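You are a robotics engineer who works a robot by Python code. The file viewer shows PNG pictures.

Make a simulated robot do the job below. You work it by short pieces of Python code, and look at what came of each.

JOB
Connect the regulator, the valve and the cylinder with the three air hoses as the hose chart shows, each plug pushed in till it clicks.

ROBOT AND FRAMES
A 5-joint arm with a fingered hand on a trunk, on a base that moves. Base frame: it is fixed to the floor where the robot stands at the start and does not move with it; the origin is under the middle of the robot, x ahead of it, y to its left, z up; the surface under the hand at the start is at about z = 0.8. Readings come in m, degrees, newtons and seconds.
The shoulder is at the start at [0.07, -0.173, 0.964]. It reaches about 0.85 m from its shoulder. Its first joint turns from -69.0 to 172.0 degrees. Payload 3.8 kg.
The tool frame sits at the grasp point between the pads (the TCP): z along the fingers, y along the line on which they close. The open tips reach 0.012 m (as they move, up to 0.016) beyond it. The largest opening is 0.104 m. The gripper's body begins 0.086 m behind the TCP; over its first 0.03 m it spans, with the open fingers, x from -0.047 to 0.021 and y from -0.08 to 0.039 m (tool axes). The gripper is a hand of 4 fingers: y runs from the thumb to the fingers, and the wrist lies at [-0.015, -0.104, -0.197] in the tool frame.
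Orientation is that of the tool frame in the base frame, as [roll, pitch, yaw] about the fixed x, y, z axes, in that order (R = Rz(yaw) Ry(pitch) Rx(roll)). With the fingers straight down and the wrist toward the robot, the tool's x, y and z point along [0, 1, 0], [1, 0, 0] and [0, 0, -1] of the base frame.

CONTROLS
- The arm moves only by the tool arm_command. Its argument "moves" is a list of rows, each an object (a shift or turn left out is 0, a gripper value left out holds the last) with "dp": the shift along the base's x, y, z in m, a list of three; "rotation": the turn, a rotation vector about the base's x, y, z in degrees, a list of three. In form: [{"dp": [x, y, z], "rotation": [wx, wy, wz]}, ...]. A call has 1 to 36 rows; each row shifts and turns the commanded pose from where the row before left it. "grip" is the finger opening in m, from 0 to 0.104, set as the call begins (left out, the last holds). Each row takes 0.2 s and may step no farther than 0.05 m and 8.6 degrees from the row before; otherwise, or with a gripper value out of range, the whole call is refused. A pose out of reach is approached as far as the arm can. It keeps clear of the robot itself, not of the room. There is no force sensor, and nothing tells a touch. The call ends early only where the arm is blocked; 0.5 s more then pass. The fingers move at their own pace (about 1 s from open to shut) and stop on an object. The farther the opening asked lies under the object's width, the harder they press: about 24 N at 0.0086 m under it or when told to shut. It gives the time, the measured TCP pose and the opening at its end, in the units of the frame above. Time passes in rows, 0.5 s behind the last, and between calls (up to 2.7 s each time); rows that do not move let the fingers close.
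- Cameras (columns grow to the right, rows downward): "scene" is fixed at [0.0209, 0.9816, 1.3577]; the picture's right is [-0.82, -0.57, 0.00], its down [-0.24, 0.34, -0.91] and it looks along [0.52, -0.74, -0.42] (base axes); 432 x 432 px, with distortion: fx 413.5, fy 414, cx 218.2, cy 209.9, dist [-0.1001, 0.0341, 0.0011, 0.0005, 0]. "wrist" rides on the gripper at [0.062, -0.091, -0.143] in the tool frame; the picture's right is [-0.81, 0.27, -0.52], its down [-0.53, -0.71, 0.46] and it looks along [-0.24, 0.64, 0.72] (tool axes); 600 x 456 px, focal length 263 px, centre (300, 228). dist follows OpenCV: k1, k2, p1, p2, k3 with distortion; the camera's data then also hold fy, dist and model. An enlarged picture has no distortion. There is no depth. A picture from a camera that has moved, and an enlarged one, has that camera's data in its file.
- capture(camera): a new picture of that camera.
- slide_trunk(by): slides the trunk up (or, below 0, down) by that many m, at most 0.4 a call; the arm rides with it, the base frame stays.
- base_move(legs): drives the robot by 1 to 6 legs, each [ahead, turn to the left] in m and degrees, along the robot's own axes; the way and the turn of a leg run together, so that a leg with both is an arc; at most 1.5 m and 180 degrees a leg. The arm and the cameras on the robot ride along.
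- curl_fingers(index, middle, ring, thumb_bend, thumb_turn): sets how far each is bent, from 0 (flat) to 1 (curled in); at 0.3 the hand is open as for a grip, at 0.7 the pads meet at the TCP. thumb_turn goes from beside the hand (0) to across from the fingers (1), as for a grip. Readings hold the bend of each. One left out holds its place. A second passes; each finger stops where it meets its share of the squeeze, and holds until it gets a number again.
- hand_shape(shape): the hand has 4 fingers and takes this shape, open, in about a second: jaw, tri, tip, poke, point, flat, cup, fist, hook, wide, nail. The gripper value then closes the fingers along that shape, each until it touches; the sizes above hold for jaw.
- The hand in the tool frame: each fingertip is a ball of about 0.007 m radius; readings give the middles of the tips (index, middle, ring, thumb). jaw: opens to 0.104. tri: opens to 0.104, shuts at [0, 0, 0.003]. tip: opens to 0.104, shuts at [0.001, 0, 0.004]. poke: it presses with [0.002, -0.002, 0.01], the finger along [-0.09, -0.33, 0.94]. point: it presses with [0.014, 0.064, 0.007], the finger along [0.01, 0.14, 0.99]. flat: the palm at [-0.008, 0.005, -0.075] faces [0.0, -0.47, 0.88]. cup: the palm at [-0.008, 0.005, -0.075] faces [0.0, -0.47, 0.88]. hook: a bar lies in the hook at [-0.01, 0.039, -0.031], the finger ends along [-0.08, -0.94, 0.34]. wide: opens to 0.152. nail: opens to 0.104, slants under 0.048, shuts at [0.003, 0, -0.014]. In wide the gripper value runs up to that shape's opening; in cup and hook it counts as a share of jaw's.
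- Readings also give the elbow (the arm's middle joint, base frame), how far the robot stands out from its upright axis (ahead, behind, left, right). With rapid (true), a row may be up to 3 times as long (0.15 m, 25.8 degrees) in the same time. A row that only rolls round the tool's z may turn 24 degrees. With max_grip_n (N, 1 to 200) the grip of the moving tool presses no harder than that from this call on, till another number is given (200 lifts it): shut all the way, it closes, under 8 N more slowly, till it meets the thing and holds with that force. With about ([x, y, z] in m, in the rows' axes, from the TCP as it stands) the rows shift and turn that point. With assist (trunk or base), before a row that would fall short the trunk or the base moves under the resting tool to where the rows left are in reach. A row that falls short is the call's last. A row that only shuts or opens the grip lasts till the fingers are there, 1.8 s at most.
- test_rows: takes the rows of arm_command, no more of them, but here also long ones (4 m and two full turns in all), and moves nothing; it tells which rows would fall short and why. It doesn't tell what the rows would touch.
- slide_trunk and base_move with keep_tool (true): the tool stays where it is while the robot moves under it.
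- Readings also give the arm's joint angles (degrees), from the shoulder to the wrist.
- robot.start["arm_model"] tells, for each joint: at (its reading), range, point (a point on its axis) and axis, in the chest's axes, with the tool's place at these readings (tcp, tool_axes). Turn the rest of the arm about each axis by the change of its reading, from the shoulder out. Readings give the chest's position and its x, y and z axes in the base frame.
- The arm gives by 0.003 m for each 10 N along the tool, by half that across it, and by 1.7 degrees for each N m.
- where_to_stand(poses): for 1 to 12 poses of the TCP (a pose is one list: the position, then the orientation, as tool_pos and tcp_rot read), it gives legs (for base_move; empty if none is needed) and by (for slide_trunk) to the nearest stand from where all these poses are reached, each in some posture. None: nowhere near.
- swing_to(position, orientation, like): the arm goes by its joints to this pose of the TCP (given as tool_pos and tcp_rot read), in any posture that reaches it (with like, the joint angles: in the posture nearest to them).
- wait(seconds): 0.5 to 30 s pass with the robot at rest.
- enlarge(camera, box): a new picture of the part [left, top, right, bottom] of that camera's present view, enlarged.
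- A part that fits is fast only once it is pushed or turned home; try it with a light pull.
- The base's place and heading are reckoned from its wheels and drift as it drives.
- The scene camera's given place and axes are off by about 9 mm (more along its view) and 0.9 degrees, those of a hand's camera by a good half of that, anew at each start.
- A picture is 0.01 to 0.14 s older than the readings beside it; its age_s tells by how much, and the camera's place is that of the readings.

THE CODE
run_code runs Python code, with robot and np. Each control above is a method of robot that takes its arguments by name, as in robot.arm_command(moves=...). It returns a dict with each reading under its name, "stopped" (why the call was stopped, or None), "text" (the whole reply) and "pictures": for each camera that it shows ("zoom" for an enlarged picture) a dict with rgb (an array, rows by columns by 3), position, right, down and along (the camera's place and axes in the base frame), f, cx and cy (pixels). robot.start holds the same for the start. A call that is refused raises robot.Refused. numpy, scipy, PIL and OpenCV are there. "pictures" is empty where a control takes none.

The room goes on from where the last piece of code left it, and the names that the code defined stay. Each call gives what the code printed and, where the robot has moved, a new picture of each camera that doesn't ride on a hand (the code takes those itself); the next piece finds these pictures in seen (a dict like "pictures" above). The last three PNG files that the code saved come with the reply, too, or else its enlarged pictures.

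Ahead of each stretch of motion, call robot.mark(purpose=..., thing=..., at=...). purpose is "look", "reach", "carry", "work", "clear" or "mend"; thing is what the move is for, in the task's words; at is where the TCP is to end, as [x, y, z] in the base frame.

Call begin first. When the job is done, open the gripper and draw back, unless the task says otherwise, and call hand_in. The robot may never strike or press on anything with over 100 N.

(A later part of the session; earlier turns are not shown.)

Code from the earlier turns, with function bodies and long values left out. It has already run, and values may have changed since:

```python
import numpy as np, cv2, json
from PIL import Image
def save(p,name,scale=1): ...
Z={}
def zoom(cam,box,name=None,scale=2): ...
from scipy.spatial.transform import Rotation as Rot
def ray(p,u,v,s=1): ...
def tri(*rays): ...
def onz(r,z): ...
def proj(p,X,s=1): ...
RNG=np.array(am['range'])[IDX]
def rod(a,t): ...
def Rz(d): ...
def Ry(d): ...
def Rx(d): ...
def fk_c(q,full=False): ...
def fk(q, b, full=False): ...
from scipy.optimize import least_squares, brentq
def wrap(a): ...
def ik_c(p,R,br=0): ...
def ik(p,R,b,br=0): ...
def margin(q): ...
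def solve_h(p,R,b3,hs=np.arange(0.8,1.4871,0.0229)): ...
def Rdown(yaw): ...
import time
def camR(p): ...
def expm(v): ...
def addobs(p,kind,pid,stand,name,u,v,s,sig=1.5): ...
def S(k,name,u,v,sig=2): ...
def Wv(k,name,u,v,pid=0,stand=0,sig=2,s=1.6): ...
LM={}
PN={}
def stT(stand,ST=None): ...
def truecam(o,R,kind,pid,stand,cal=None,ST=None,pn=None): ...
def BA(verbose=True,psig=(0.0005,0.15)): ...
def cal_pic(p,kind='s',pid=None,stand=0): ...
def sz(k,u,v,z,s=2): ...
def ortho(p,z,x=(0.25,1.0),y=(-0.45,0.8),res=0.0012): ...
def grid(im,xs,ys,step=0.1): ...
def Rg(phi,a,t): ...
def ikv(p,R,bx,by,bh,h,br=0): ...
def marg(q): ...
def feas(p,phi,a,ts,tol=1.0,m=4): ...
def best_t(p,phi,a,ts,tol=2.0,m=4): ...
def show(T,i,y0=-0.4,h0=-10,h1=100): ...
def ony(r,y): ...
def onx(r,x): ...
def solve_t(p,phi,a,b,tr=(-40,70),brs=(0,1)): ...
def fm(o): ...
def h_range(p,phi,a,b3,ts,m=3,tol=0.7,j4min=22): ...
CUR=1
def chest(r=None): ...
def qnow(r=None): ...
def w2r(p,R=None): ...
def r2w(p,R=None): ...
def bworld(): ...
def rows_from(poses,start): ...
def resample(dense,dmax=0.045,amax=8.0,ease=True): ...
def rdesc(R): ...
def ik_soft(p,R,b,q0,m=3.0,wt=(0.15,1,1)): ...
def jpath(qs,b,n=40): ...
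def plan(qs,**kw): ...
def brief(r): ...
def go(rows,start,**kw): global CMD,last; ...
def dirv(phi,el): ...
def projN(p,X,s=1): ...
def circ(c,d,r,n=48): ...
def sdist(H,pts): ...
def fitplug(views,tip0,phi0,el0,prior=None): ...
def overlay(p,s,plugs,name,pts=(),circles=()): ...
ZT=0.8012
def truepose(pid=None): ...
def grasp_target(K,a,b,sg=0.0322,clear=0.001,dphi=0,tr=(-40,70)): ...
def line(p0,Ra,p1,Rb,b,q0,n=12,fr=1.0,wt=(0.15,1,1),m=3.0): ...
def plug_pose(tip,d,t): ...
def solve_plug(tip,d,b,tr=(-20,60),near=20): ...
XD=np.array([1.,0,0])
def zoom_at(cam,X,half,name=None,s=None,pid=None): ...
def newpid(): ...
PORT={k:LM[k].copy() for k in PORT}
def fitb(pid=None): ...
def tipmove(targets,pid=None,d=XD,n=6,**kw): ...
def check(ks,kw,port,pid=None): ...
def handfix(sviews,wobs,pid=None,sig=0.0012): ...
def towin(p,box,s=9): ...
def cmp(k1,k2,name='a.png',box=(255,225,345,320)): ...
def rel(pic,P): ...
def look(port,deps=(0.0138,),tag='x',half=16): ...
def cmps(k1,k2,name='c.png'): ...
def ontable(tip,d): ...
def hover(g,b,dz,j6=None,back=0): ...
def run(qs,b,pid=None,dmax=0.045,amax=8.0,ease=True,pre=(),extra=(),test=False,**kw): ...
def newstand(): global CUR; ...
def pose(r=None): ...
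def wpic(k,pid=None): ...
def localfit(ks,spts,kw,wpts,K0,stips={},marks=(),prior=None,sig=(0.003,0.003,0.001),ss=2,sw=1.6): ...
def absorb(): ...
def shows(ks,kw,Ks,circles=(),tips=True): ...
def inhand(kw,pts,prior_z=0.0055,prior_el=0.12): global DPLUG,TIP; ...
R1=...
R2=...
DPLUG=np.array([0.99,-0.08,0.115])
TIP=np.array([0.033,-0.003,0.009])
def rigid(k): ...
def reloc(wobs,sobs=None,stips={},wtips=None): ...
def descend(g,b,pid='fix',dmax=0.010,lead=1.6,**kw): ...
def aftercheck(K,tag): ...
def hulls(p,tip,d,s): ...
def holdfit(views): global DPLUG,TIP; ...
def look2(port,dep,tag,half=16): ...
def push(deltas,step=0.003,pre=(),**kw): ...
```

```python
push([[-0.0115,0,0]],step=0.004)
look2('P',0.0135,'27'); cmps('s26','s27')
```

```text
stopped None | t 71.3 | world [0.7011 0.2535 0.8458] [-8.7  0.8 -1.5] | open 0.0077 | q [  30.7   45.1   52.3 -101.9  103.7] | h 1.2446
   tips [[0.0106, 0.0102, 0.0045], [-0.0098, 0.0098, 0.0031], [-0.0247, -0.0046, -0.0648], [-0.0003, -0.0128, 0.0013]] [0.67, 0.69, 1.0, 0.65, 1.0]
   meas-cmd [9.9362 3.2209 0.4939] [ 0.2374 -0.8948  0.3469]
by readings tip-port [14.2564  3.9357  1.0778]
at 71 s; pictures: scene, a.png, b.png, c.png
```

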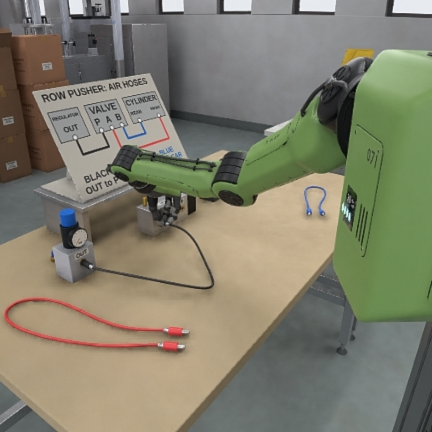

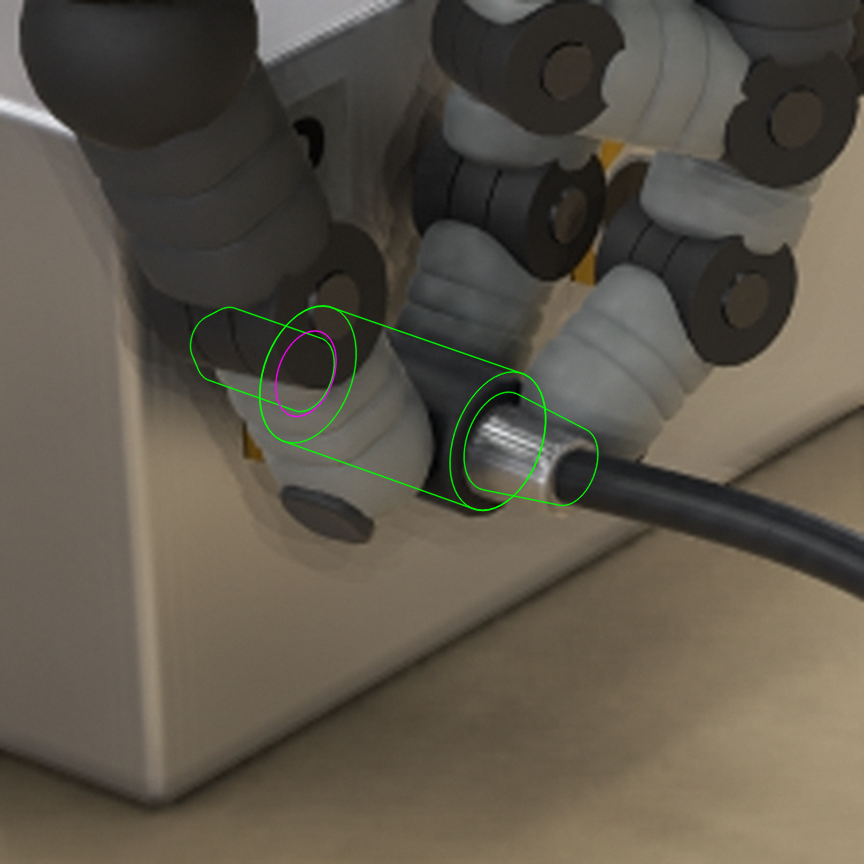

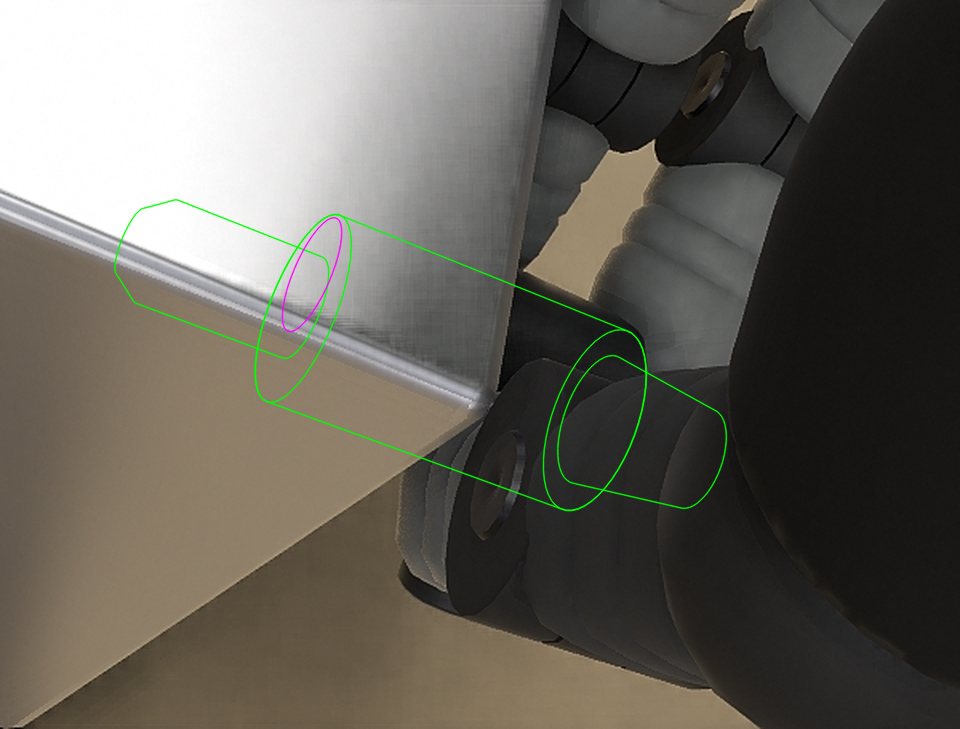

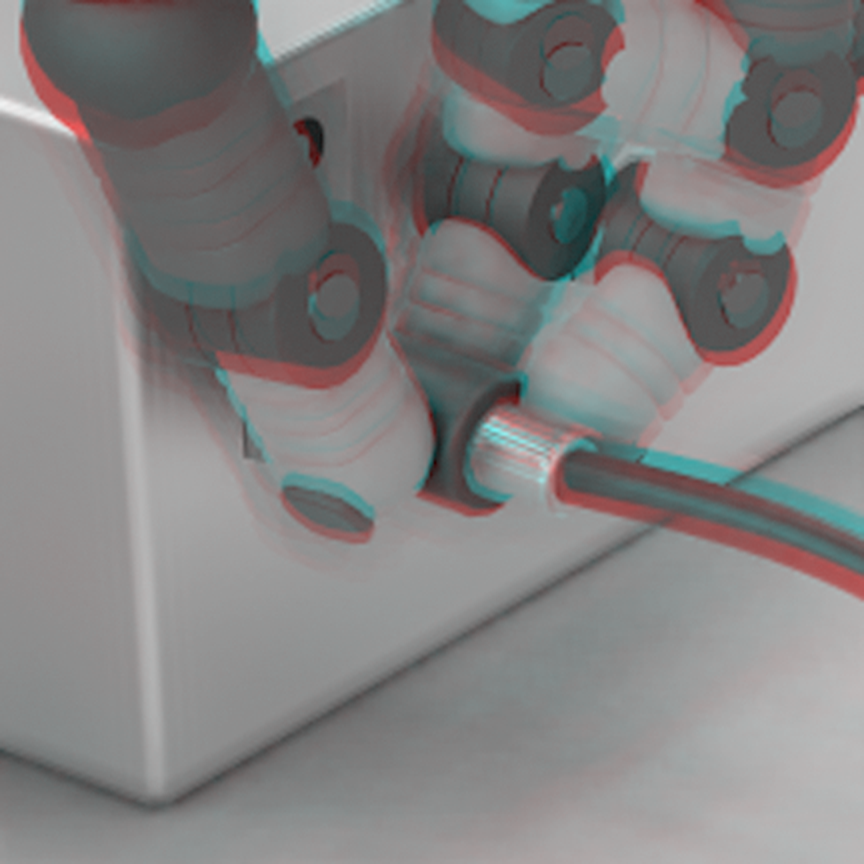

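```python
Z['rk']=zoom('scene',[152,318,196,362],'a.png',2)
Image.fromarray(grid(*ortho(cal_pic(robot.capture(camera='scene')['pictures']['scene']),ZT+0.004))).save('c.png')
bw=bworld(); print(bw,LM['v_fbl'])
ZT=0.8015
for h in np.arange(1.04,1.2,0.01):
    for nm,K in (('r2',R2),):
        g=grasp_target(K,4,np.r_[bw[:3],h],clear=0,dphi=-2,tr=(-12,12))
        if g is not None: print(nm,round(h,2),round(g[3],1),g[2].round())
```

```text
[ 0.0025  0.5478 35.027   1.2446] [0.7214 0.2777 0.8021]
r2 1.11 -0.4 [-45. 131. 125.  19.  68.]
at 71 s; pictures: a.png, c.png
```

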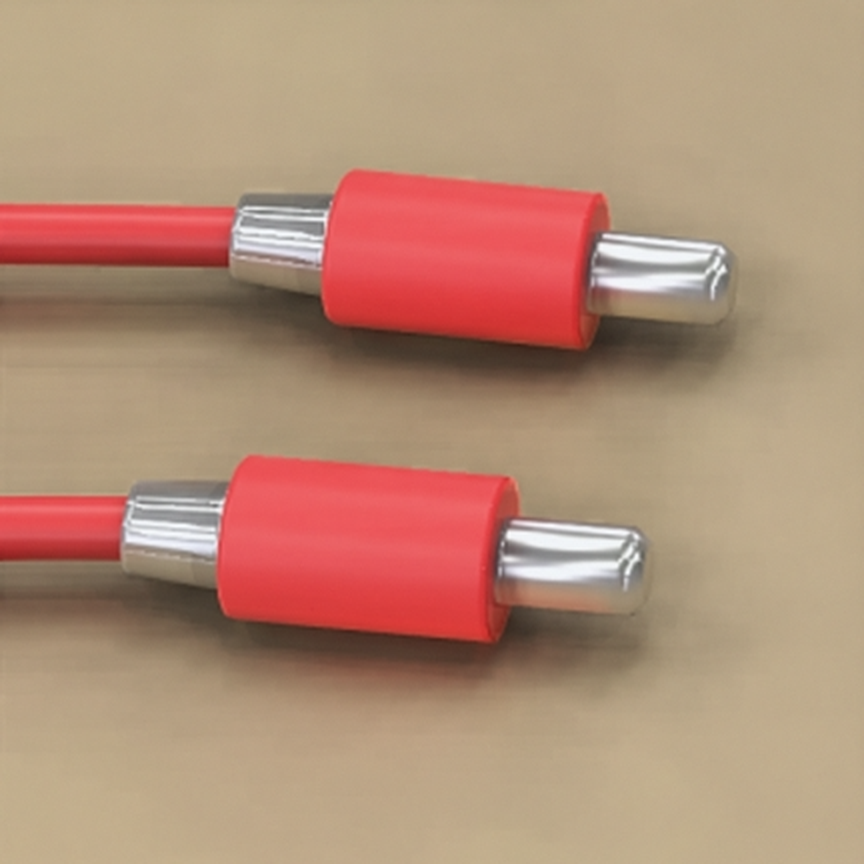

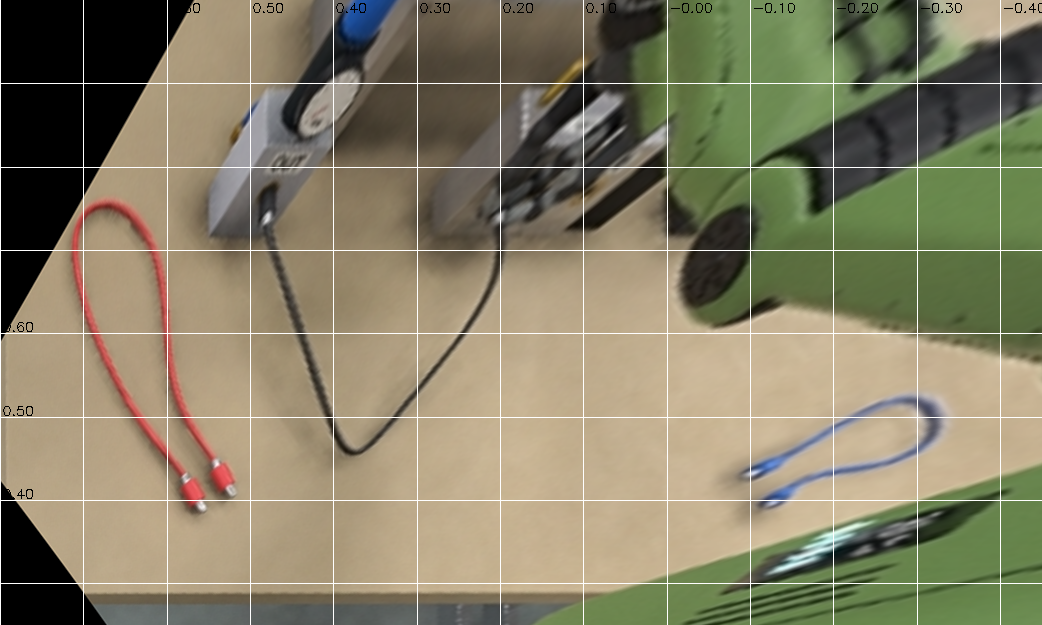

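```python
prd=cal_pic(Z['rk'])
R1=fitplug([(prd,2,dict(body=[(355,169),(470,180),(595,192),(335,324),(450,336),(575,350)],rear=[(321,280),(333,200)],nip=[(620,233),(705,241),(610,316),(705,324),(738,285)],fer=[(229,240),(255,193),(255,283)]))],R1[0],-152,0,prior=ontable)
R2=fitplug([(prd,2,dict(body=[(250,455),(380,465),(505,476),(232,619),(360,630),(485,642)],rear=[(217,570),(227,488)],nip=[(530,518),(625,525),(520,605),(620,614),(656,570)],fer=[(121,525),(145,480),(145,576)]))],R2[0],-152,0,prior=ontable)
def grasp2(K,a,b,sg=0.0315,clear=0.0,dphi=-2,brs=(0,1),w=(1.0,0.5,0.5),m=2.0):
    tip,d=K; phi=np.degrees(np.arctan2(d[1],d[0]))+dphi; c=tip-d*sg; R=Rg(phi,a,0); best=None
    def place(RR):
        p=c-RR@np.array([0,0,0.0038]); low=min((p+RR@np.array(f))[2] for f in [(-0.0088,0.021,0.0038),(-0.0088,0.0145,0.0038),(0.0089,0.021,0.004),(0,-0.021,0.0035)])
        return p+[0,0,max(0,ZT+0.007+clear-low)]
    for br in brs:
        q,e=ik(place(R),R,b,br)
        if q is None or not np.isfinite(q).all(): continue
        def f(q):
            pp,RR=fk(q,b); e=np.degrees(Rot.from_matrix(R.T@RR).as_rotvec()); return np.r_[(pp-place(RR))*1000*3,e*np.array(w)*0.3]
        lo,hi=RNG[:,0]+m,RNG[:,1]-m; lo[2]=20
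        s=least_squares(f,np.clip(q,lo+1e-3,hi-1e-3),bounds=(lo,hi))
        if best is None or s.cost<best.cost: best=s
    if best is None: return None
    p,RR=fk(best.x,b); return p,RR,best.x,np.round(rdesc(RR),1),round(best.cost,2)
for h in (1.09,1.11,1.13,1.15):
    for K in (R2,R1): print(h,grasp2(K,4,np.r_[bw[:3],h])[2:])
HANDPTS=[((0,0.02,0.004),0.009),((0,-0.02,0.004),0.009),((-0.025,0.04,-0.025),0.012),((0.009,0.045,-0.03),0.012),((-0.01,0.02,-0.08),0.04),((0,-0.04,-0.07),0.022),((0.062,-0.091,-0.143),0.035),((-0.015,-0.104,-0.197),0.055)]
BOXES=[((0.712,0.475,0.8),(0.78,0.55,0.965)),((0.72,0.08,0.8),(0.78,0.28,0.88)),((0.75,0.135,0.8),(0.775,0.27,0.908)),((0.72,-0.30,0.8),(0.78,0.0,0.88)),((0.79,-0.04,0.8),(1.05,0.46,0.935)),((0.84,-0.02,0.93),(1.05,0.44,1.05)),((0.90,-0.02,1.0),(1.05,0.44,1.2))]
def clearance(q,b):
    p,R,pts,_=fk(q,b,True); P=[(p+R@np.array(x),r) for x,r in HANDPTS]+[(pts[2],0.06),((pts[2]+pts[3])/2,0.05)]; out=[]
    for X,r in P:
        d=X[2]-ZT if X[0]>0.25 else 1
        for lo,hi in BOXES: d=min(d,np.linalg.norm(np.maximum(0,np.maximum(np.array(lo)-X,X-np.array(hi)))))
        out.append(d-r)
    return np.array(out)
def optpath(qA,qB,b,via,N=14,tilt=35,wtrack=60,cl=0.03,qmid=None):
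    from scipy.interpolate import PchipInterpolator
    V=np.array([fk(qA,b)[0]]+list(via)+[fk(qB,b)[0]]); s=np.r_[0,np.cumsum(np.linalg.norm(np.diff(V,axis=0),axis=1))]
    tgt=PchipInterpolator(s,V)(np.linspace(0,s[-1],N+2))[1:-1]; u=np.linspace(0,1,N+2)[1:-1]
    Q0_=qA+(qB-qA)*u[:,None]
    if qmid is not None: Q0_=Q0_+np.sin(np.pi*u)[:,None]*np.array(qmid)
    def f(x):
        Q=np.vstack([qA,x.reshape(N,5),qB]); r=list((np.diff(Q,2,axis=0)*0.25).ravel())+list((np.diff(Q,axis=0)*0.05).ravel())
        for i in range(N):
            p,R=fk(Q[i+1],b); r+=list((p-tgt[i])*wtrack); r.append(max(0,np.degrees(np.arccos(-R[2,2]))-tilt)*0.2)
            r+=list(np.maximum(0,cl*min(1,4*min(u[i],1-u[i]))-clearance(Q[i+1],b))*300)
        return np.array(r)
    lo,hi=np.tile(RNG[:,0]+3,N),np.tile(RNG[:,1]-3,N); lo[2::5]=20
    sol=least_squares(f,np.clip(Q0_.ravel(),lo+1e-2,hi-1e-2),bounds=(lo,hi),max_nfev=25)
    return [qA]+list(sol.x.reshape(N,5))+[qB]
def report(Q,b):
    for q in Q:
        p,R,pts,_=fk(q,b,True); print(q.round(),p.round(3),np.round(rdesc(R)),'elbow',pts[2].round(2),'clear',clearance(q,b).min().round(3))
bn=np.r_[bw[:3],1.115]; g=grasp2(R2,4,bn); qpre=hover(g,bn,0.045); print(qpre,rdesc(fk(qpre,bn)[1]))
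p,R=truepose(); q0=ik(p,R,bw)[0]; qa=ik_soft(p+[-0.022,0,0.028],R,bw,q0)
t=time.time(); Q=optpath(qa,qpre,bw,[[0.60,0.33,0.95],[0.50,0.47,1.0]]); print(time.time()-t); report([q0]+Q,bw)
```

```text
tip [0.4017 0.5243 0.8087] phi,el [-152.4137   -0.4347] sd [2.03 2.48 2.86 4.45 4.07] rms mm 0.26
tip [0.3838 0.5594 0.8089] phi,el [-151.4098   -0.078 ] sd [1.87 2.2  2.75 3.98 3.91] rms mm 0.26
1.09 (array([-43.0313, 134.4266, 121.6578,  28.423 ,  70.7092]), array([-151.1,    8.3,   -0.6]), np.float64(0.28))
1.09 (array([-48.9674, 133.6314, 107.1532,  50.809 ,  70.7468]), array([-146.7,   20.1,   -4.3]), np.float64(3.92))
1.11 (array([-44.9307, 131.882 , 124.5544,  19.6327,  67.4016]), array([-153.4,    4.1,   -0. ]), np.float64(0.0))
1.11 (array([-50.5054, 132.3547, 108.8092,  44.9448,  68.3343]), array([-148.3,   17.1,   -3.5]), np.float64(2.61))
1.13 (array([-46.5178, 126.9558, 129.589 ,   6.4168,  61.2637]), array([-156.4,   -3.4,    0.4]), np.float64(0.72))
1.13 (array([-51.8659, 130.6729, 111.0121,  37.9717,  65.5874]), array([-150.1,   13.4,   -2.5]), np.float64(1.36))
1.15 (array([-48.0123, 106.8264, 134.1074,  -2.9293,  27.0633]), array([-149.4,  -24.4,   -3.7]), np.float64(10.42))
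1.15 (array([-53.029 , 128.3344, 114.0804,  29.2144,  62.2558]), array([-152.3,    8.6,   -1.2]), np.float64(0.34))
[-42.5444 196.7053 131.133   16.8951  66.2895] (np.float64(-111.99048620656427), np.float64(15.567494976808879), np.float64(41.78415199521523))
35.46332311630249
[  31.   45.   52. -102.  103.] [0.701 0.254 0.846] [-9.  1. -1.] elbow [0.42 0.34 1.05] clear 0.005
[  25.   47.   65. -111.  106.] [0.679 0.254 0.874] [-9.  2. -6.] elbow [0.4  0.32 1.05] clear 0.029
[  15.   49.   81. -112.   97.] [0.668 0.266 0.891] [  7.  -0. -10.] elbow [0.38 0.29 1.04] clear 0.042
[   7.   52.   95. -112.   89.] [0.651 0.283 0.909] [ 22.  -4. -14.] elbow [0.36 0.26 1.04] clear 0.052
[   0.   55.  107. -112.   82.] [0.63  0.303 0.927] [ 36.  -9. -17.] elbow [0.34 0.24 1.05] clear 0.079
[  -5.   58.  117. -112.   76.] [0.609 0.323 0.943] [ 47. -14. -19.] elbow [0.33 0.22 1.06] clear 0.111
[  -8.   59.  126. -112.   71.] [0.589 0.344 0.957] [ 57. -17. -19.] elbow [0.33 0.21 1.07] clear 0.137
[ -11.   61.  133. -111.   67.] [0.572 0.366 0.969] [ 66. -20. -19.] elbow [0.33 0.21 1.08] clear 0.137
[ -13.   62.  138. -108.   64.] [0.561 0.389 0.976] [ 75. -20. -19.] elbow [0.32 0.2  1.08] clear 0.132
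[ -15.   63.  141. -102.   62.] [0.557 0.412 0.977] [ 84. -20. -19.] elbow [0.32 0.19 1.09] clear 0.126
[-19.  65. 141. -93.  61.] [0.56  0.434 0.969] [ 93. -20. -19.] elbow [0.32 0.19 1.1 ] clear 0.118
[-23.  68. 141. -80.  61.] [0.557 0.464 0.961] [105. -19. -19.] elbow [0.32 0.18 1.12] clear 0.119
[-29.  75. 141. -65.  61.] [0.543 0.502 0.954] [121. -19. -18.] elbow [0.33 0.17 1.16] clear 0.129
[-34.  88. 141. -48.  62.] [0.515 0.546 0.955] [143. -19. -15.] elbow [0.37 0.18 1.22] clear 0.136
[-38. 110. 141. -28.  63.] [0.468 0.587 0.962] [173. -20.  -7.] elbow [0.42 0.24 1.32] clear 0.146
[-40. 144. 137.  -6.  65.] [0.427 0.595 0.968] [-148.  -13.   13.] elbow [0.44 0.4  1.44] clear 0.149
[-43. 197. 131.  17.  66.] [0.409 0.577 0.988] [-112.   16.   42.] elbow [0.3  0.67 1.46] clear 0.159
at 71 s; pictures: none, as the robot has not moved
```

```python
def ik_w(p,R,b,q0,w=(1,1,1),m=2.5):
    def f(q):
        pp,RR=fk(q,b); return np.r_[(pp-p)*3000,np.degrees(Rot.from_matrix(R.T@RR).as_rotvec())*np.array(w)*0.3]
    lo,hi=RNG[:,0]+m,RNG[:,1]-m; lo[2]=18
    return least_squares(f,np.clip(q0,lo+1e-3,hi-1e-3),bounds=(lo,hi)).x
bn=np.r_[bw[:3],1.11]; g=grasp2(R2,4,bn); qpre=ik_w(g[0]+[0,0,0.045],g[1],bn,g[2]); print(g[2],qpre,rdesc(fk(qpre,bn)[1]))
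t=time.time(); Q=optpath(qa,qpre,bw,[[0.63,0.33,0.94],[0.55,0.50,0.99]],N=10); print(time.time()-t); report([q0]+Q,bw)
```

```text
[-44.9307 131.882  124.5544  19.6327  67.4016] [-40.3695 134.6396 119.2958  36.7319  72.9574] (np.float64(-149.0973672587514), np.float64(11.48881967561783), np.float64(-2.7962517943870644))
15.648995399475098
[  31.   45.   52. -102.  103.] [0.701 0.254 0.846] [-9.  1. -1.] elbow [0.42 0.34 1.05] clear 0.005
[  25.   47.   65. -111.  106.] [0.679 0.254 0.874] [-9.  2. -6.] elbow [0.4  0.32 1.05] clear 0.029
[  14.   50.   85. -112.   99.] [0.67  0.277 0.898] [  8.   3. -11.] elbow [0.37 0.28 1.04] clear 0.042
[   4.   53.  103. -111.   94.] [0.65  0.308 0.923] [ 26.   2. -16.] elbow [0.35 0.25 1.04] clear 0.067
[  -5.   57.  118. -107.   89.] [0.627 0.341 0.943] [ 44.  -1. -20.] elbow [0.33 0.22 1.06] clear 0.104
[ -13.   63.  129. -101.   84.] [0.608 0.378 0.962] [ 63.  -4. -23.] elbow [0.33 0.2  1.09] clear 0.118
[-20.  70. 136. -92.  80.] [0.591 0.416 0.976] [ 81. -10. -24.] elbow [0.33 0.18 1.13] clear 0.104
[-26.  79. 140. -81.  77.] [0.576 0.456 0.984] [ 99. -16. -23.] elbow [0.35 0.18 1.17] clear 0.11
[-31.  89. 141. -67.  74.] [0.564 0.498 0.983] [119. -21. -19.] elbow [0.37 0.18 1.23] clear 0.122
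[-35. 100. 139. -48.  72.] [0.544 0.544 0.974] [142. -23. -14.] elbow [0.4  0.21 1.28] clear 0.138
[-37. 112. 134. -23.  72.] [0.509 0.583 0.966] [167. -17.  -8.] elbow [0.42 0.25 1.33] clear 0.149
[-38. 123. 127.   6.  72.] [0.46  0.596 0.968] [-169.   -6.   -4.] elbow [0.43 0.3  1.37] clear 0.152
[-40. 135. 119.  37.  73.] [0.412 0.575 0.993] [-149.   11.   -3.] elbow [0.44 0.35 1.41] clear 0.177
at 71 s; pictures: none, as the robot has not moved
```

```python
from scipy.interpolate import CubicSpline
def smooth(Q,n=12):
    Q=np.array(Q); s=np.r_[0,np.cumsum(np.linalg.norm(np.diff(Q,axis=0),axis=1)+1e-6)]
    from scipy.interpolate import PchipInterpolator
    f=PchipInterpolator(s,Q); return [f(x) for x in np.linspace(0,s[-1],n*(len(Q)-1))]
robot.mark(purpose='reach',thing='red hose, first plug',at=[float(x) for x in w2r(g[0])])
r=run(smooth([q0]+Q),bw,None,dmax=0.035,amax=8.2,pre=[{}],grip=0.028,max_grip_n=200)
if r and not r['stopped']:
    print(truepose()[0])
```

```text
32 rows: every row is in reach
stopped None | t 79.2 | world [0.4068 0.573  0.9922] [-149.1   11.4   -2.7] | open 0.0288 | q [-40.4 134.7 120.1  35.8  72.8] | h 1.2453
   tips [[0.0078, 0.0203, 0.0031], [-0.0084, 0.0218, 0.0038], [-0.0256, -0.0072, -0.0551], [-0.0001, -0.0225, 0.0029]] [0.59, 0.59, 0.95, 0.59, 1.0]
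   meas-cmd [-4.8605 -1.6608 -0.2579] [-0.0539 -0.1554  0.0493]
[0.4068 0.573  0.9922]
at 79 s; pictures: scene
```

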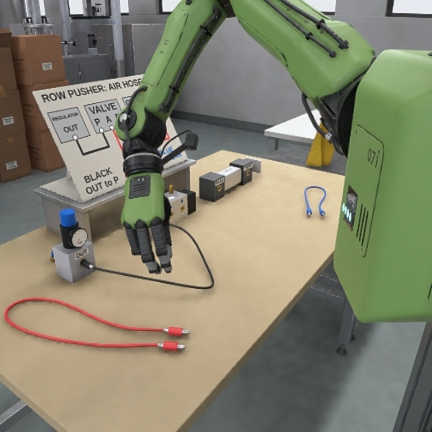

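```python
last=robot.slide_trunk(by=1.112-bworld()[3]); brief(last)
Z['s28']=zoom_at('scene',R2[0]-R2[1]*0.025+[0,0,0.025],36,'a.png')
Z['w28']=zoom_at('wrist',R2[0]-R2[1]*0.025+[0.005,-0.01,0],58,'b.png')
Z['w28f']=robot.capture(camera='wrist')['pictures']['wrist']; save(Z['w28f'],'c.png',1.5)
```

```text
stopped None | t 81.2 | world [0.4082 0.5729 0.8595] [-149.2   11.2   -2.6] | open 0.0288 | q [-40.5 134.7 120.1  35.6  72.7] | h 1.1136
   tips [[0.0078, 0.0203, 0.0031], [-0.0084, 0.0218, 0.0038], [-0.0256, -0.0072, -0.0551], [-0.0001, -0.0225, 0.0029]] [0.59, 0.59, 0.95, 0.59, 1.0]
at 81 s; pictures: scene, a.png, b.png, c.png
```

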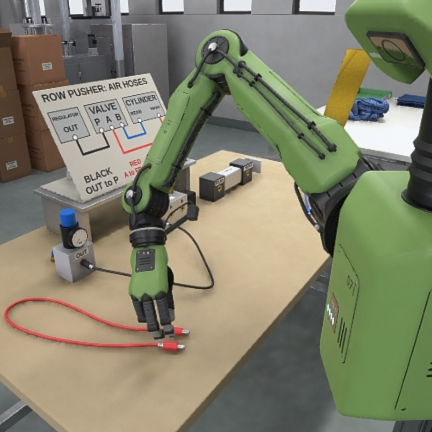

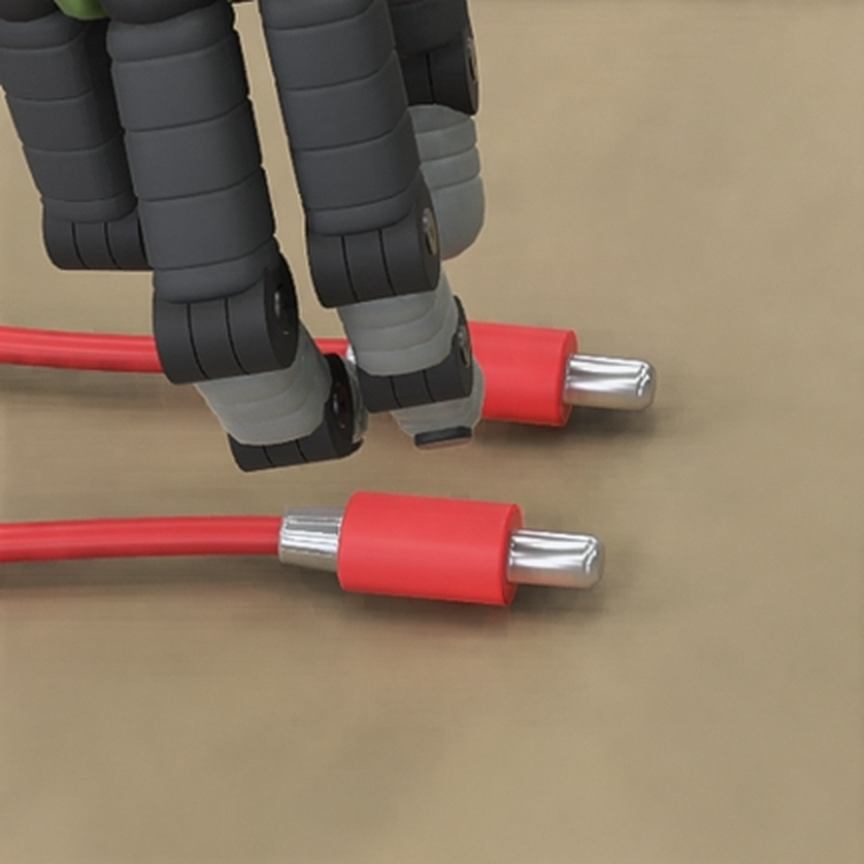

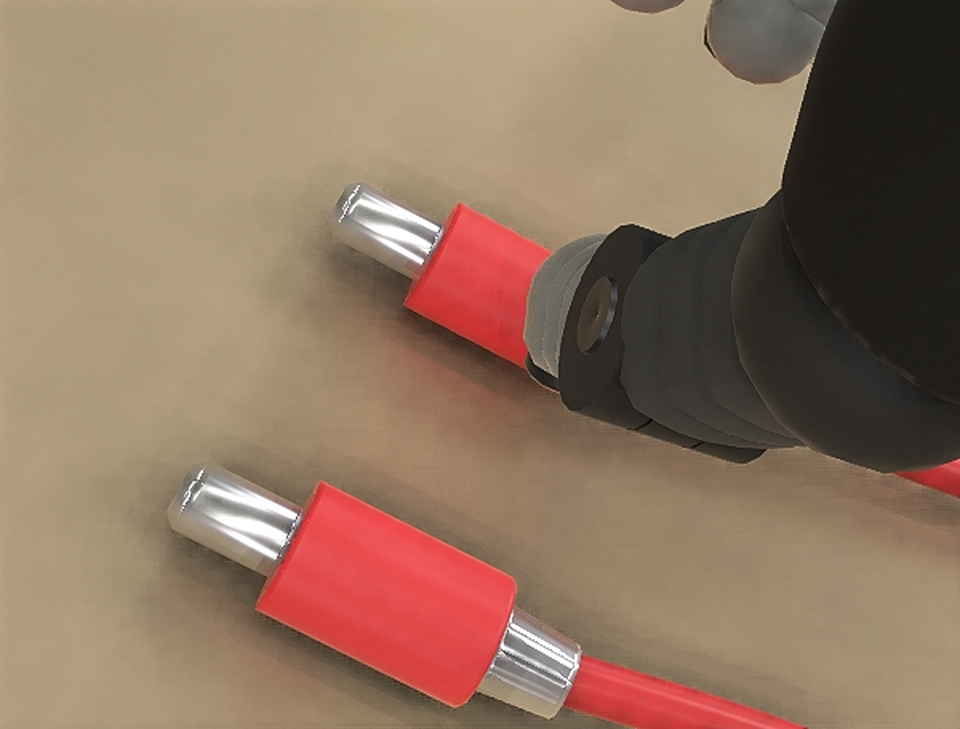

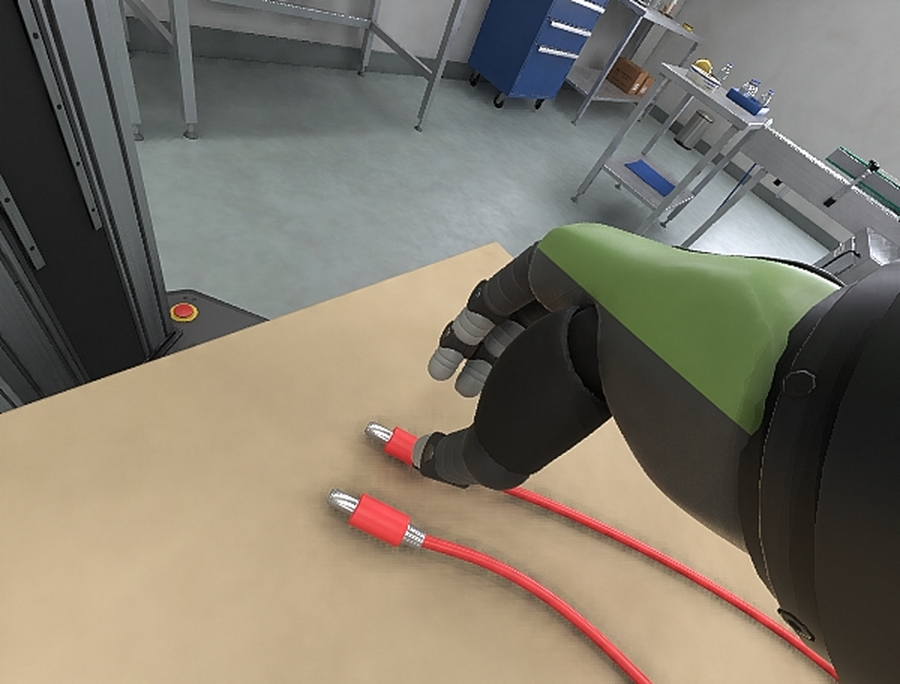

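```python
R1=localfit('s28',dict(body=[(490,323),(565,330),(490,420),(555,427)],nip=[(590,354),(640,359),(580,405),(635,409),(656,385)]),
 'w28',dict(body=[(325,482),(420,528),(510,574),(257,609),(355,658),(452,707),(300,515),(515,605),(480,685)],nip=[(215,464),(300,509),(178,532),(262,575),(182,485)],fer=[(578,648),(550,717)]),R1,stips={3:(438,216)},prior=ontable,sig=(0.0015,0.0015,0.001))
R2=localfit('s28',dict(body=[(360,491),(440,498),(510,504),(350,593),(425,599),(500,606)],rear=[(337,560),(344,510)],nip=[(535,531),(585,535),(525,583),(580,588),(604,562)],fer=[(279,535),(295,507),(295,565)]),
 'w28',dict(body=[(460,204),(505,227),(548,249),(404,304),(465,336),(522,366),(440,230)],nip=[(365,184),(438,225),(340,239),(412,279),(338,203)]),R2,stips={3:(438,216)},prior=ontable,sig=(0.0015,0.0015,0.001))
shows('s28','w28',[R1,R2])
bw=bworld(); g=grasp2(R2,4,bw); print(g[0],g[2:])
```

```text
tip [0.4009 0.5244 0.8095] phi,el [-152.7755    0.9144] hand fix mm [-0.8127  0.9408 -0.7432] 
 sd [0.46 0.52 0.66 0.43 0.76 0.5  0.61 0.84] rms 0.84 max 2.1
tip [0.3832 0.5602 0.8097] phi,el [-152.8047    1.1323] hand fix mm [-0.0944  0.8385 -0.0172] 
 sd [0.4  0.42 0.55 0.47 0.52 0.46 0.53 0.68] rms 0.74 max 1.7
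[0.4113 0.5747 0.8128] (array([-44.9299, 130.6385, 125.8052,  15.9953,  67.3617]), array([-155.6,    2.4,    0.1]), np.float64(0.03))
at 81 s; pictures: a.png, b.png
```

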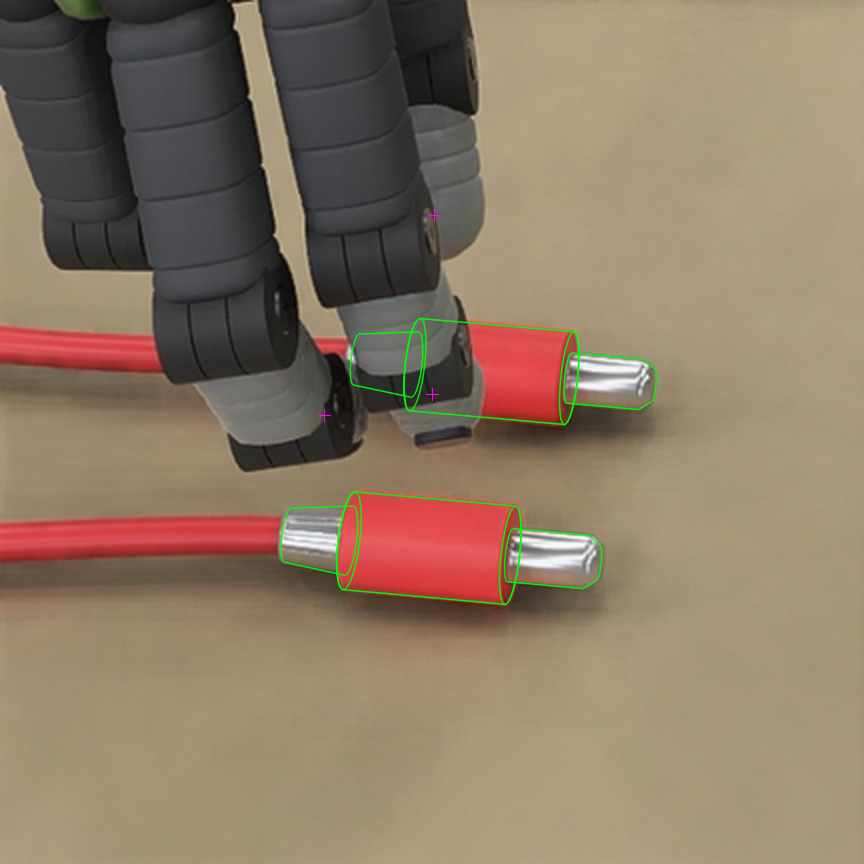

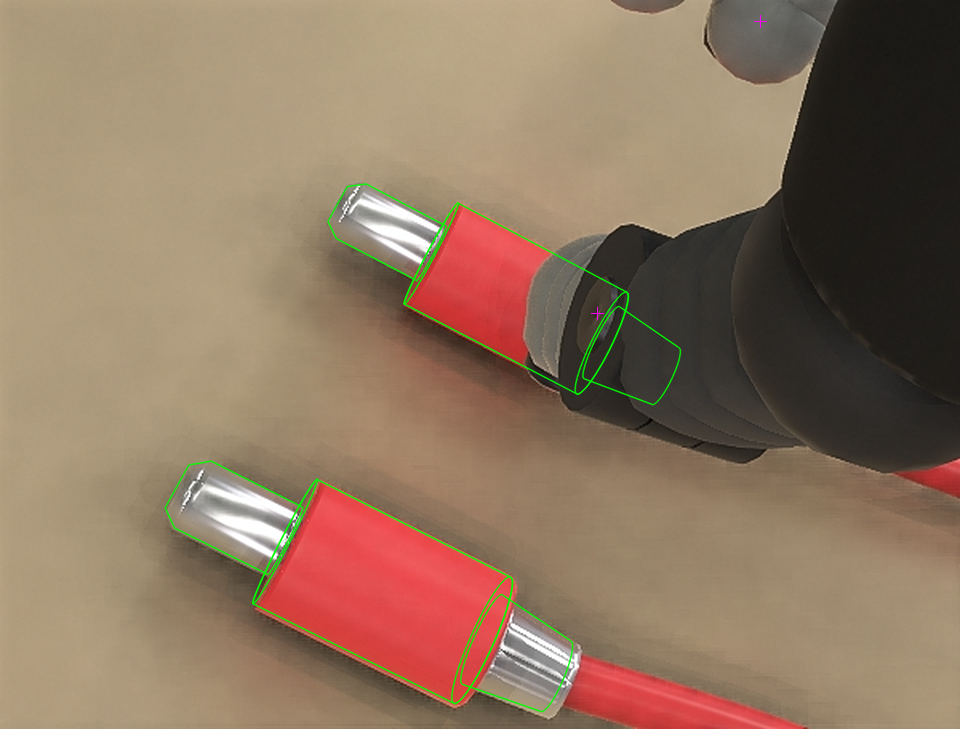

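```python
def qtrue(b,pid=None):
    p,R=truepose(pid); return ik_w(p,R,b,qnow(),m=0.0)
def descend(g,b,pid='fix',dmax=0.010,lead=1.6,**kw):
    p0,Ra=truepose(pid); q=qtrue(b,pid); qs=[q]; rv=Rot.from_matrix(g[1]@Ra.T).as_rotvec()
    for f in np.linspace(0,1,19)[1:]:
        X=p0+(g[0]-p0)*np.array([min(1,lead*f),min(1,lead*f),f]); q=ik_w(X,expm(rv*f)@Ra,b,q,m=1.5); qs.append(q)
    for q in qs[::3]: print(q.round(1),fk(q,b)[0],np.round(rdesc(fk(q,b)[1]),1))
    r=run(qs,b,pid,dmax=dmax,amax=4,**kw); PN.pop('fix',None); return r
g=grasp2(R2,6,bw,sg=0.0318,dphi=0); print(g[0],g[2:])
descend(g,bw); aftercheck(R2,'29')
```

```text
[0.4115 0.5748 0.8128] (array([-44.9317, 130.9641, 125.8981,  15.8848,  66.6619]), array([-154.8,    2. ,    0.3]), np.float64(0.23))
[-40.5 134.7 119.9  35.6  72.7] [0.4081 0.5738 0.8594] [-149.3   11.1   -2.6]
[-41.3 134.3 120.5  33.1  71.9] [0.409  0.574  0.8517] [-150.     9.9   -2.2]
[-42.  133.8 121.2  30.3  71. ] [0.4099 0.5743 0.8439] [-150.8    8.7   -1.7]
[-42.8 133.2 122.1  27.3  70. ] [0.4108 0.5746 0.8361] [-151.7    7.3   -1.3]
[-43.5 132.6 123.1  23.9  69. ] [0.4115 0.5748 0.8284] [-152.7    5.7   -0.8]
[-44.2 131.9 124.4  20.2  67.9] [0.4115 0.5748 0.8206] [-153.7    4.    -0.3]
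[-44.9 131.  125.9  15.9  66.7] [0.4115 0.5748 0.8128] [-154.8    2.     0.3]
6 rows: every row is in reach
stopped None | t 83.1 | world [0.4115 0.5743 0.8124] [-154.7    2.1    0.5] | open 0.0283 | q [-44.9 131.2 126.2  15.8  66.8] | h 1.1133
   tips [[0.0078, 0.0203, 0.0031], [-0.0093, 0.022, 0.004], [-0.0256, -0.0072, -0.0551], [-0.0001, -0.0225, 0.0029]] [0.59, 0.59, 0.95, 0.59, 1.0]
   meas-cmd [-0.118   0.3448 -0.4233] [-0.1898  0.0658  0.1324]
in tool s=32 [-0.0004  0.0005  0.0034] [ 0.9993 -0.0328  0.0172]
at 83 s; pictures: scene, a.png, b.png
```

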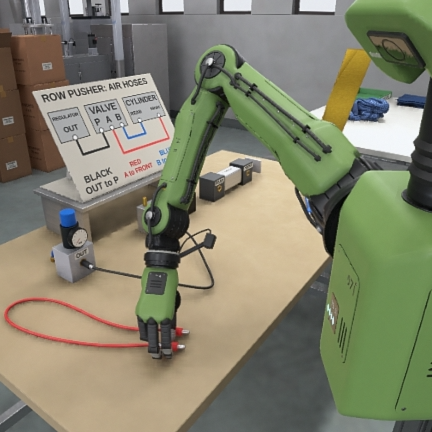

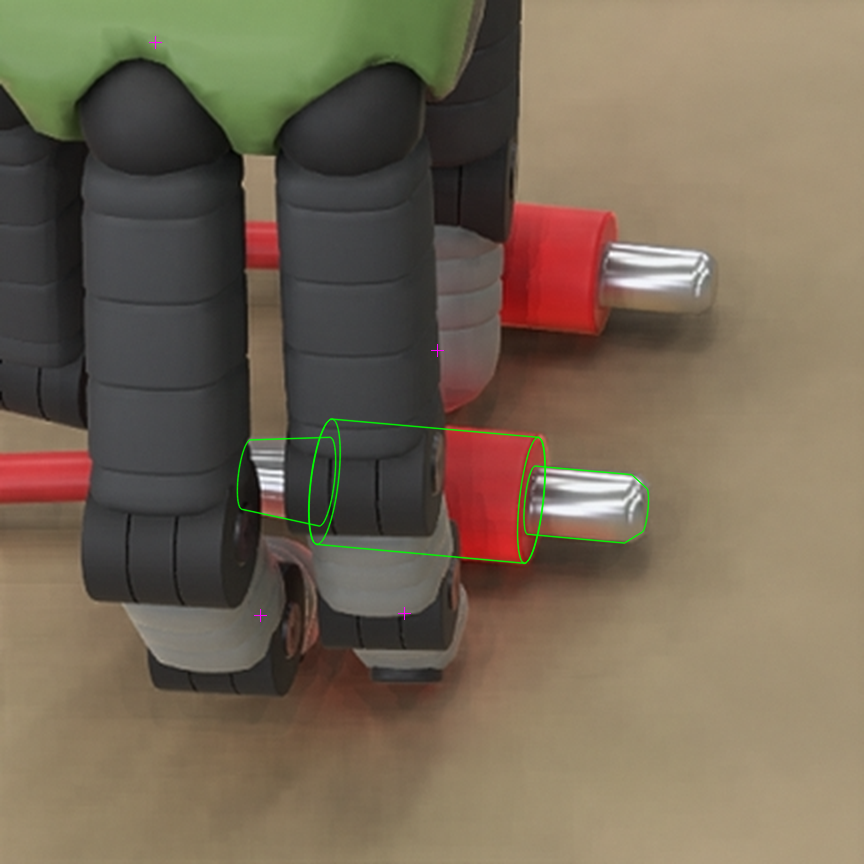

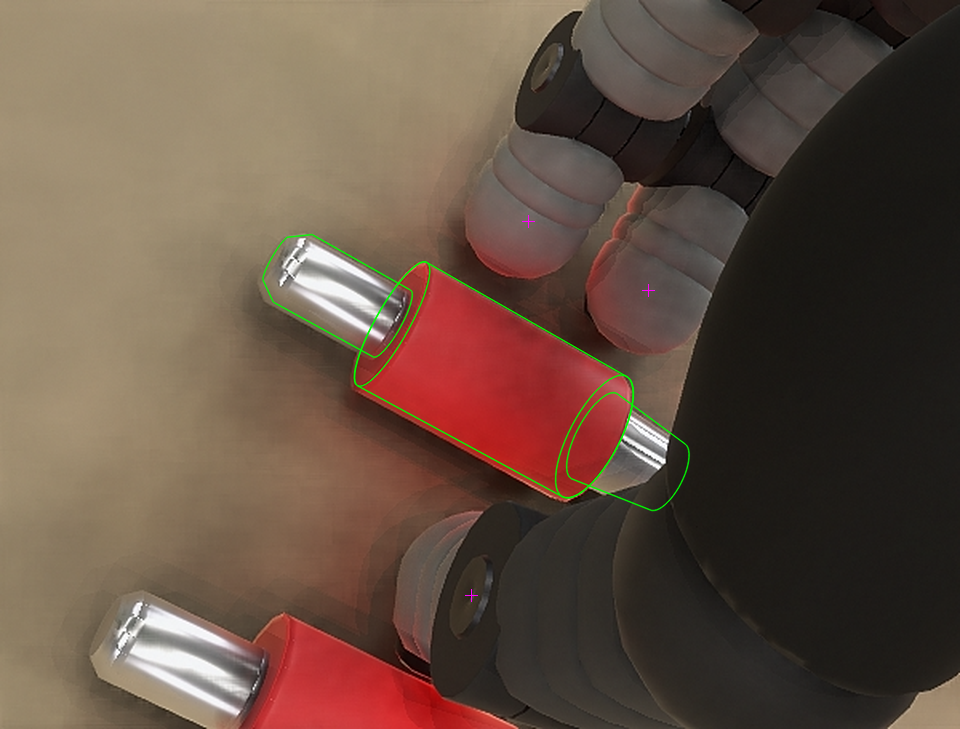

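```python
go([{}],pose(),grip=0.010)
Z['s30']=zoom_at('scene',R2[0]-R2[1]*0.025+[0,0,0.01],28,'a.png')
Z['w30']=zoom('wrist',[225,215,370,325],'b.png',1.6)
```

```text
stopped None | t 84.4 | world [0.4118 0.5729 0.8112] [-154.7    2.1    0.5] | open 0.0135 | q [-45.  131.2 126.2  15.6  66.8] | h 1.1132
   tips [[0.0087, 0.0119, 0.0026], [-0.0083, 0.0133, 0.0032], [-0.0247, -0.0069, -0.0595], [-0.0001, -0.0122, 0.002]] [0.67, 0.66, 0.98, 0.66, 1.0]
   meas-cmd [ 0.2842 -1.3799 -1.2231] [-0.0275 -0.0179  0.042 ]
at 84 s; pictures: scene, a.png, b.png
```

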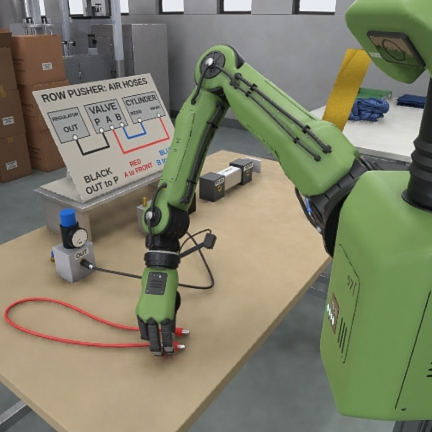

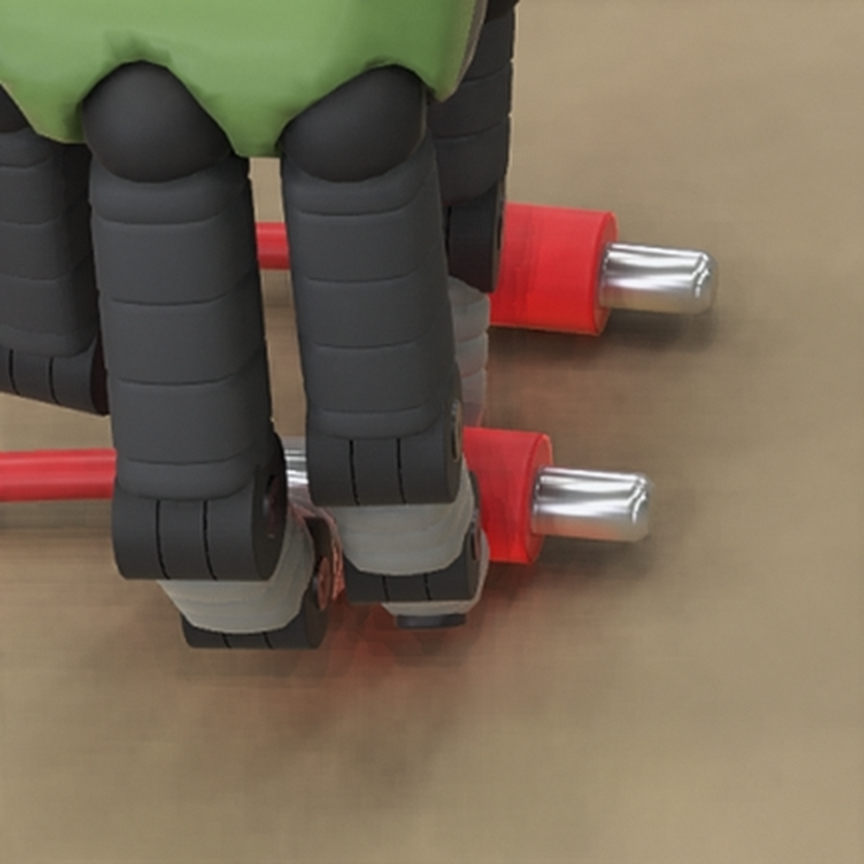

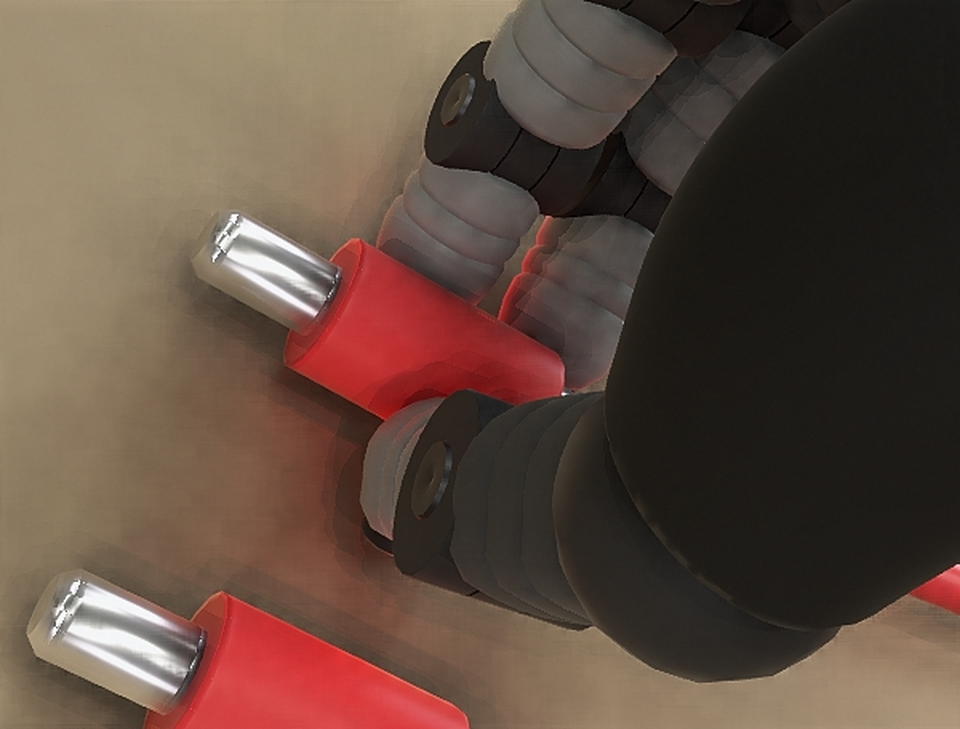

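```python
K=inhand('w30',dict(body=[(360,239),(420,273),(555,352),(285,362),(330,386),(380,416),(563,380)],front=[(330,268),(287,345),(360,270),(345,310),(318,350)],nip=[(245,212),(325,258),(200,278),(280,324),(200,238)]),0.003,0.02)
bw=bworld()
for hd in (15,20,25,30,35):
  for h in (1.16,1.20,1.24,1.28):
    b=np.r_[bw[:2],hd,h]
    print(hd,h,[ (lambda o:None if o is None else (round(o[0]),o[1].round()))(solve_plug(PORT['A']-XD*s,XD,b,tr=(-40,60),near=0)) for s in (0.035,-0.022)])
```

```text
tip [0.3835 0.5574 0.8104] phi,el [-151.4322    2.9708] sd [0.16 0.74 1.11 0.96 1.17] rms mm 0.2
TIP [ 0.0322 -0.0019  0.002 ] D [ 0.9983 -0.0563 -0.0148] s33 [-0.0008 -0.      0.0025]
15 1.16 [(14, array([  45.,   34.,   63., -112.,   82.])), None]
15 1.2 [(14, array([  43.,   33.,   59., -106.,   84.])), None]
15 1.24 [(14, array([  41.,   32.,   54., -100.,   86.])), None]
15 1.28 [(15, array([ 41.,  30.,  46., -92.,  86.])), None]
20 1.16 [(7, array([  39.,   40.,   69., -114.,   86.])), (19, array([ 59.,  38.,  35., -98.,  79.]))]
20 1.2 [(7, array([  36.,   38.,   65., -108.,   88.])), (20, array([ 60.,  37.,  25., -89.,  80.]))]
20 1.24 [(8, array([  35.,   36.,   60., -102.,   90.])), None]
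20 1.28 [(9, array([ 35.,  35.,  53., -95.,  91.])), None]
25 1.16 [(0, array([  31.,   45.,   73., -115.,   90.])), (11, array([  50.,   43.,   45., -102.,   83.]))]
25 1.2 [(0, array([  29.,   43.,   69., -110.,   92.])), (11, array([ 49.,  41.,  40., -96.,  84.]))]
25 1.24 [(1, array([  28.,   41.,   64., -104.,   94.])), (13, array([ 51.,  40.,  29., -87.,  85.]))]
25 1.28 [(3, array([ 28.,  39.,  57., -97.,  95.])), None]
30 1.16 [None, (3, array([  41.,   48.,   52., -104.,   87.]))]
30 1.2 [(-7, array([  22.,   48.,   72., -111.,   97.])), (4, array([ 40.,  46.,  47., -98.,  89.]))]
30 1.24 [(-6, array([  21.,   46.,   67., -105.,   99.])), (5, array([ 41.,  44.,  39., -91.,  90.]))]
30 1.28 [(-4, array([ 22.,  44.,  60., -98., 100.])), (9, array([ 47.,  43.,  23., -79.,  88.]))]
35 1.16 [None, (-5, array([  33.,   53.,   57., -106.,   92.]))]
35 1.2 [(-15, array([  14.,   53.,   73., -112.,  103.])), (-4, array([  32.,   51.,   52., -100.,   94.]))]
35 1.24 [(-13, array([  14.,   50.,   68., -106.,  105.])), (-2, array([ 33.,  49.,  44., -93.,  95.]))]
35 1.28 [(-11, array([ 15.,  47.,  61., -99., 106.])), (1, array([ 36.,  47.,  33., -84.,  95.]))]
at 84 s; pictures: none, as the robot has not moved
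```

```python
robot.mark(purpose='carry',thing='red hose, first plug to valve A',at=[float(x) for x in w2r(PORT['A']-XD*0.018)])
last=robot.slide_trunk(by=1.195-bw[3]); brief(last)
last=robot.base_move(legs=[[0,25-bw[2]]]); brief(last); newstand(); bw=bworld(); print(bw)
Z['w31']=zoom('wrist',[225,215,370,325],'b.png',1.6)
cmp('w30','w31','a.png',box=(240,225,340,320))
```

```text
stopped None | t 85.9 | world [0.4108 0.5733 0.8928] [-154.7    2.2    0.4] | open 0.0129 | q [-45.1 131.2 126.1  15.7  66.8] | h 1.195
   tips [[0.0087, 0.0119, 0.0026], [-0.0083, 0.0133, 0.0032], [-0.0253, -0.004, -0.0657], [-0.0005, -0.0131, 0.0032]] [0.66, 0.66, 1.0, 0.65, 1.0]
stopped None | t 87.2 | world [0.4104 0.5029 0.8934] [-164.5    2.2    0.5] | open 0.013 | q [-45.  131.2 126.1  15.8  66.8] | h 1.1949
   tips [[0.0078, 0.013, 0.0027], [-0.0084, 0.0124, 0.0038], [-0.0253, -0.004, -0.0657], [-0.0005, -0.0131, 0.0032]] [0.66, 0.66, 1.0, 0.65, 1.0]
[ 0.0012  0.5468 25.227   1.1949]
at 87 s; pictures: scene, b.png, a.png
```

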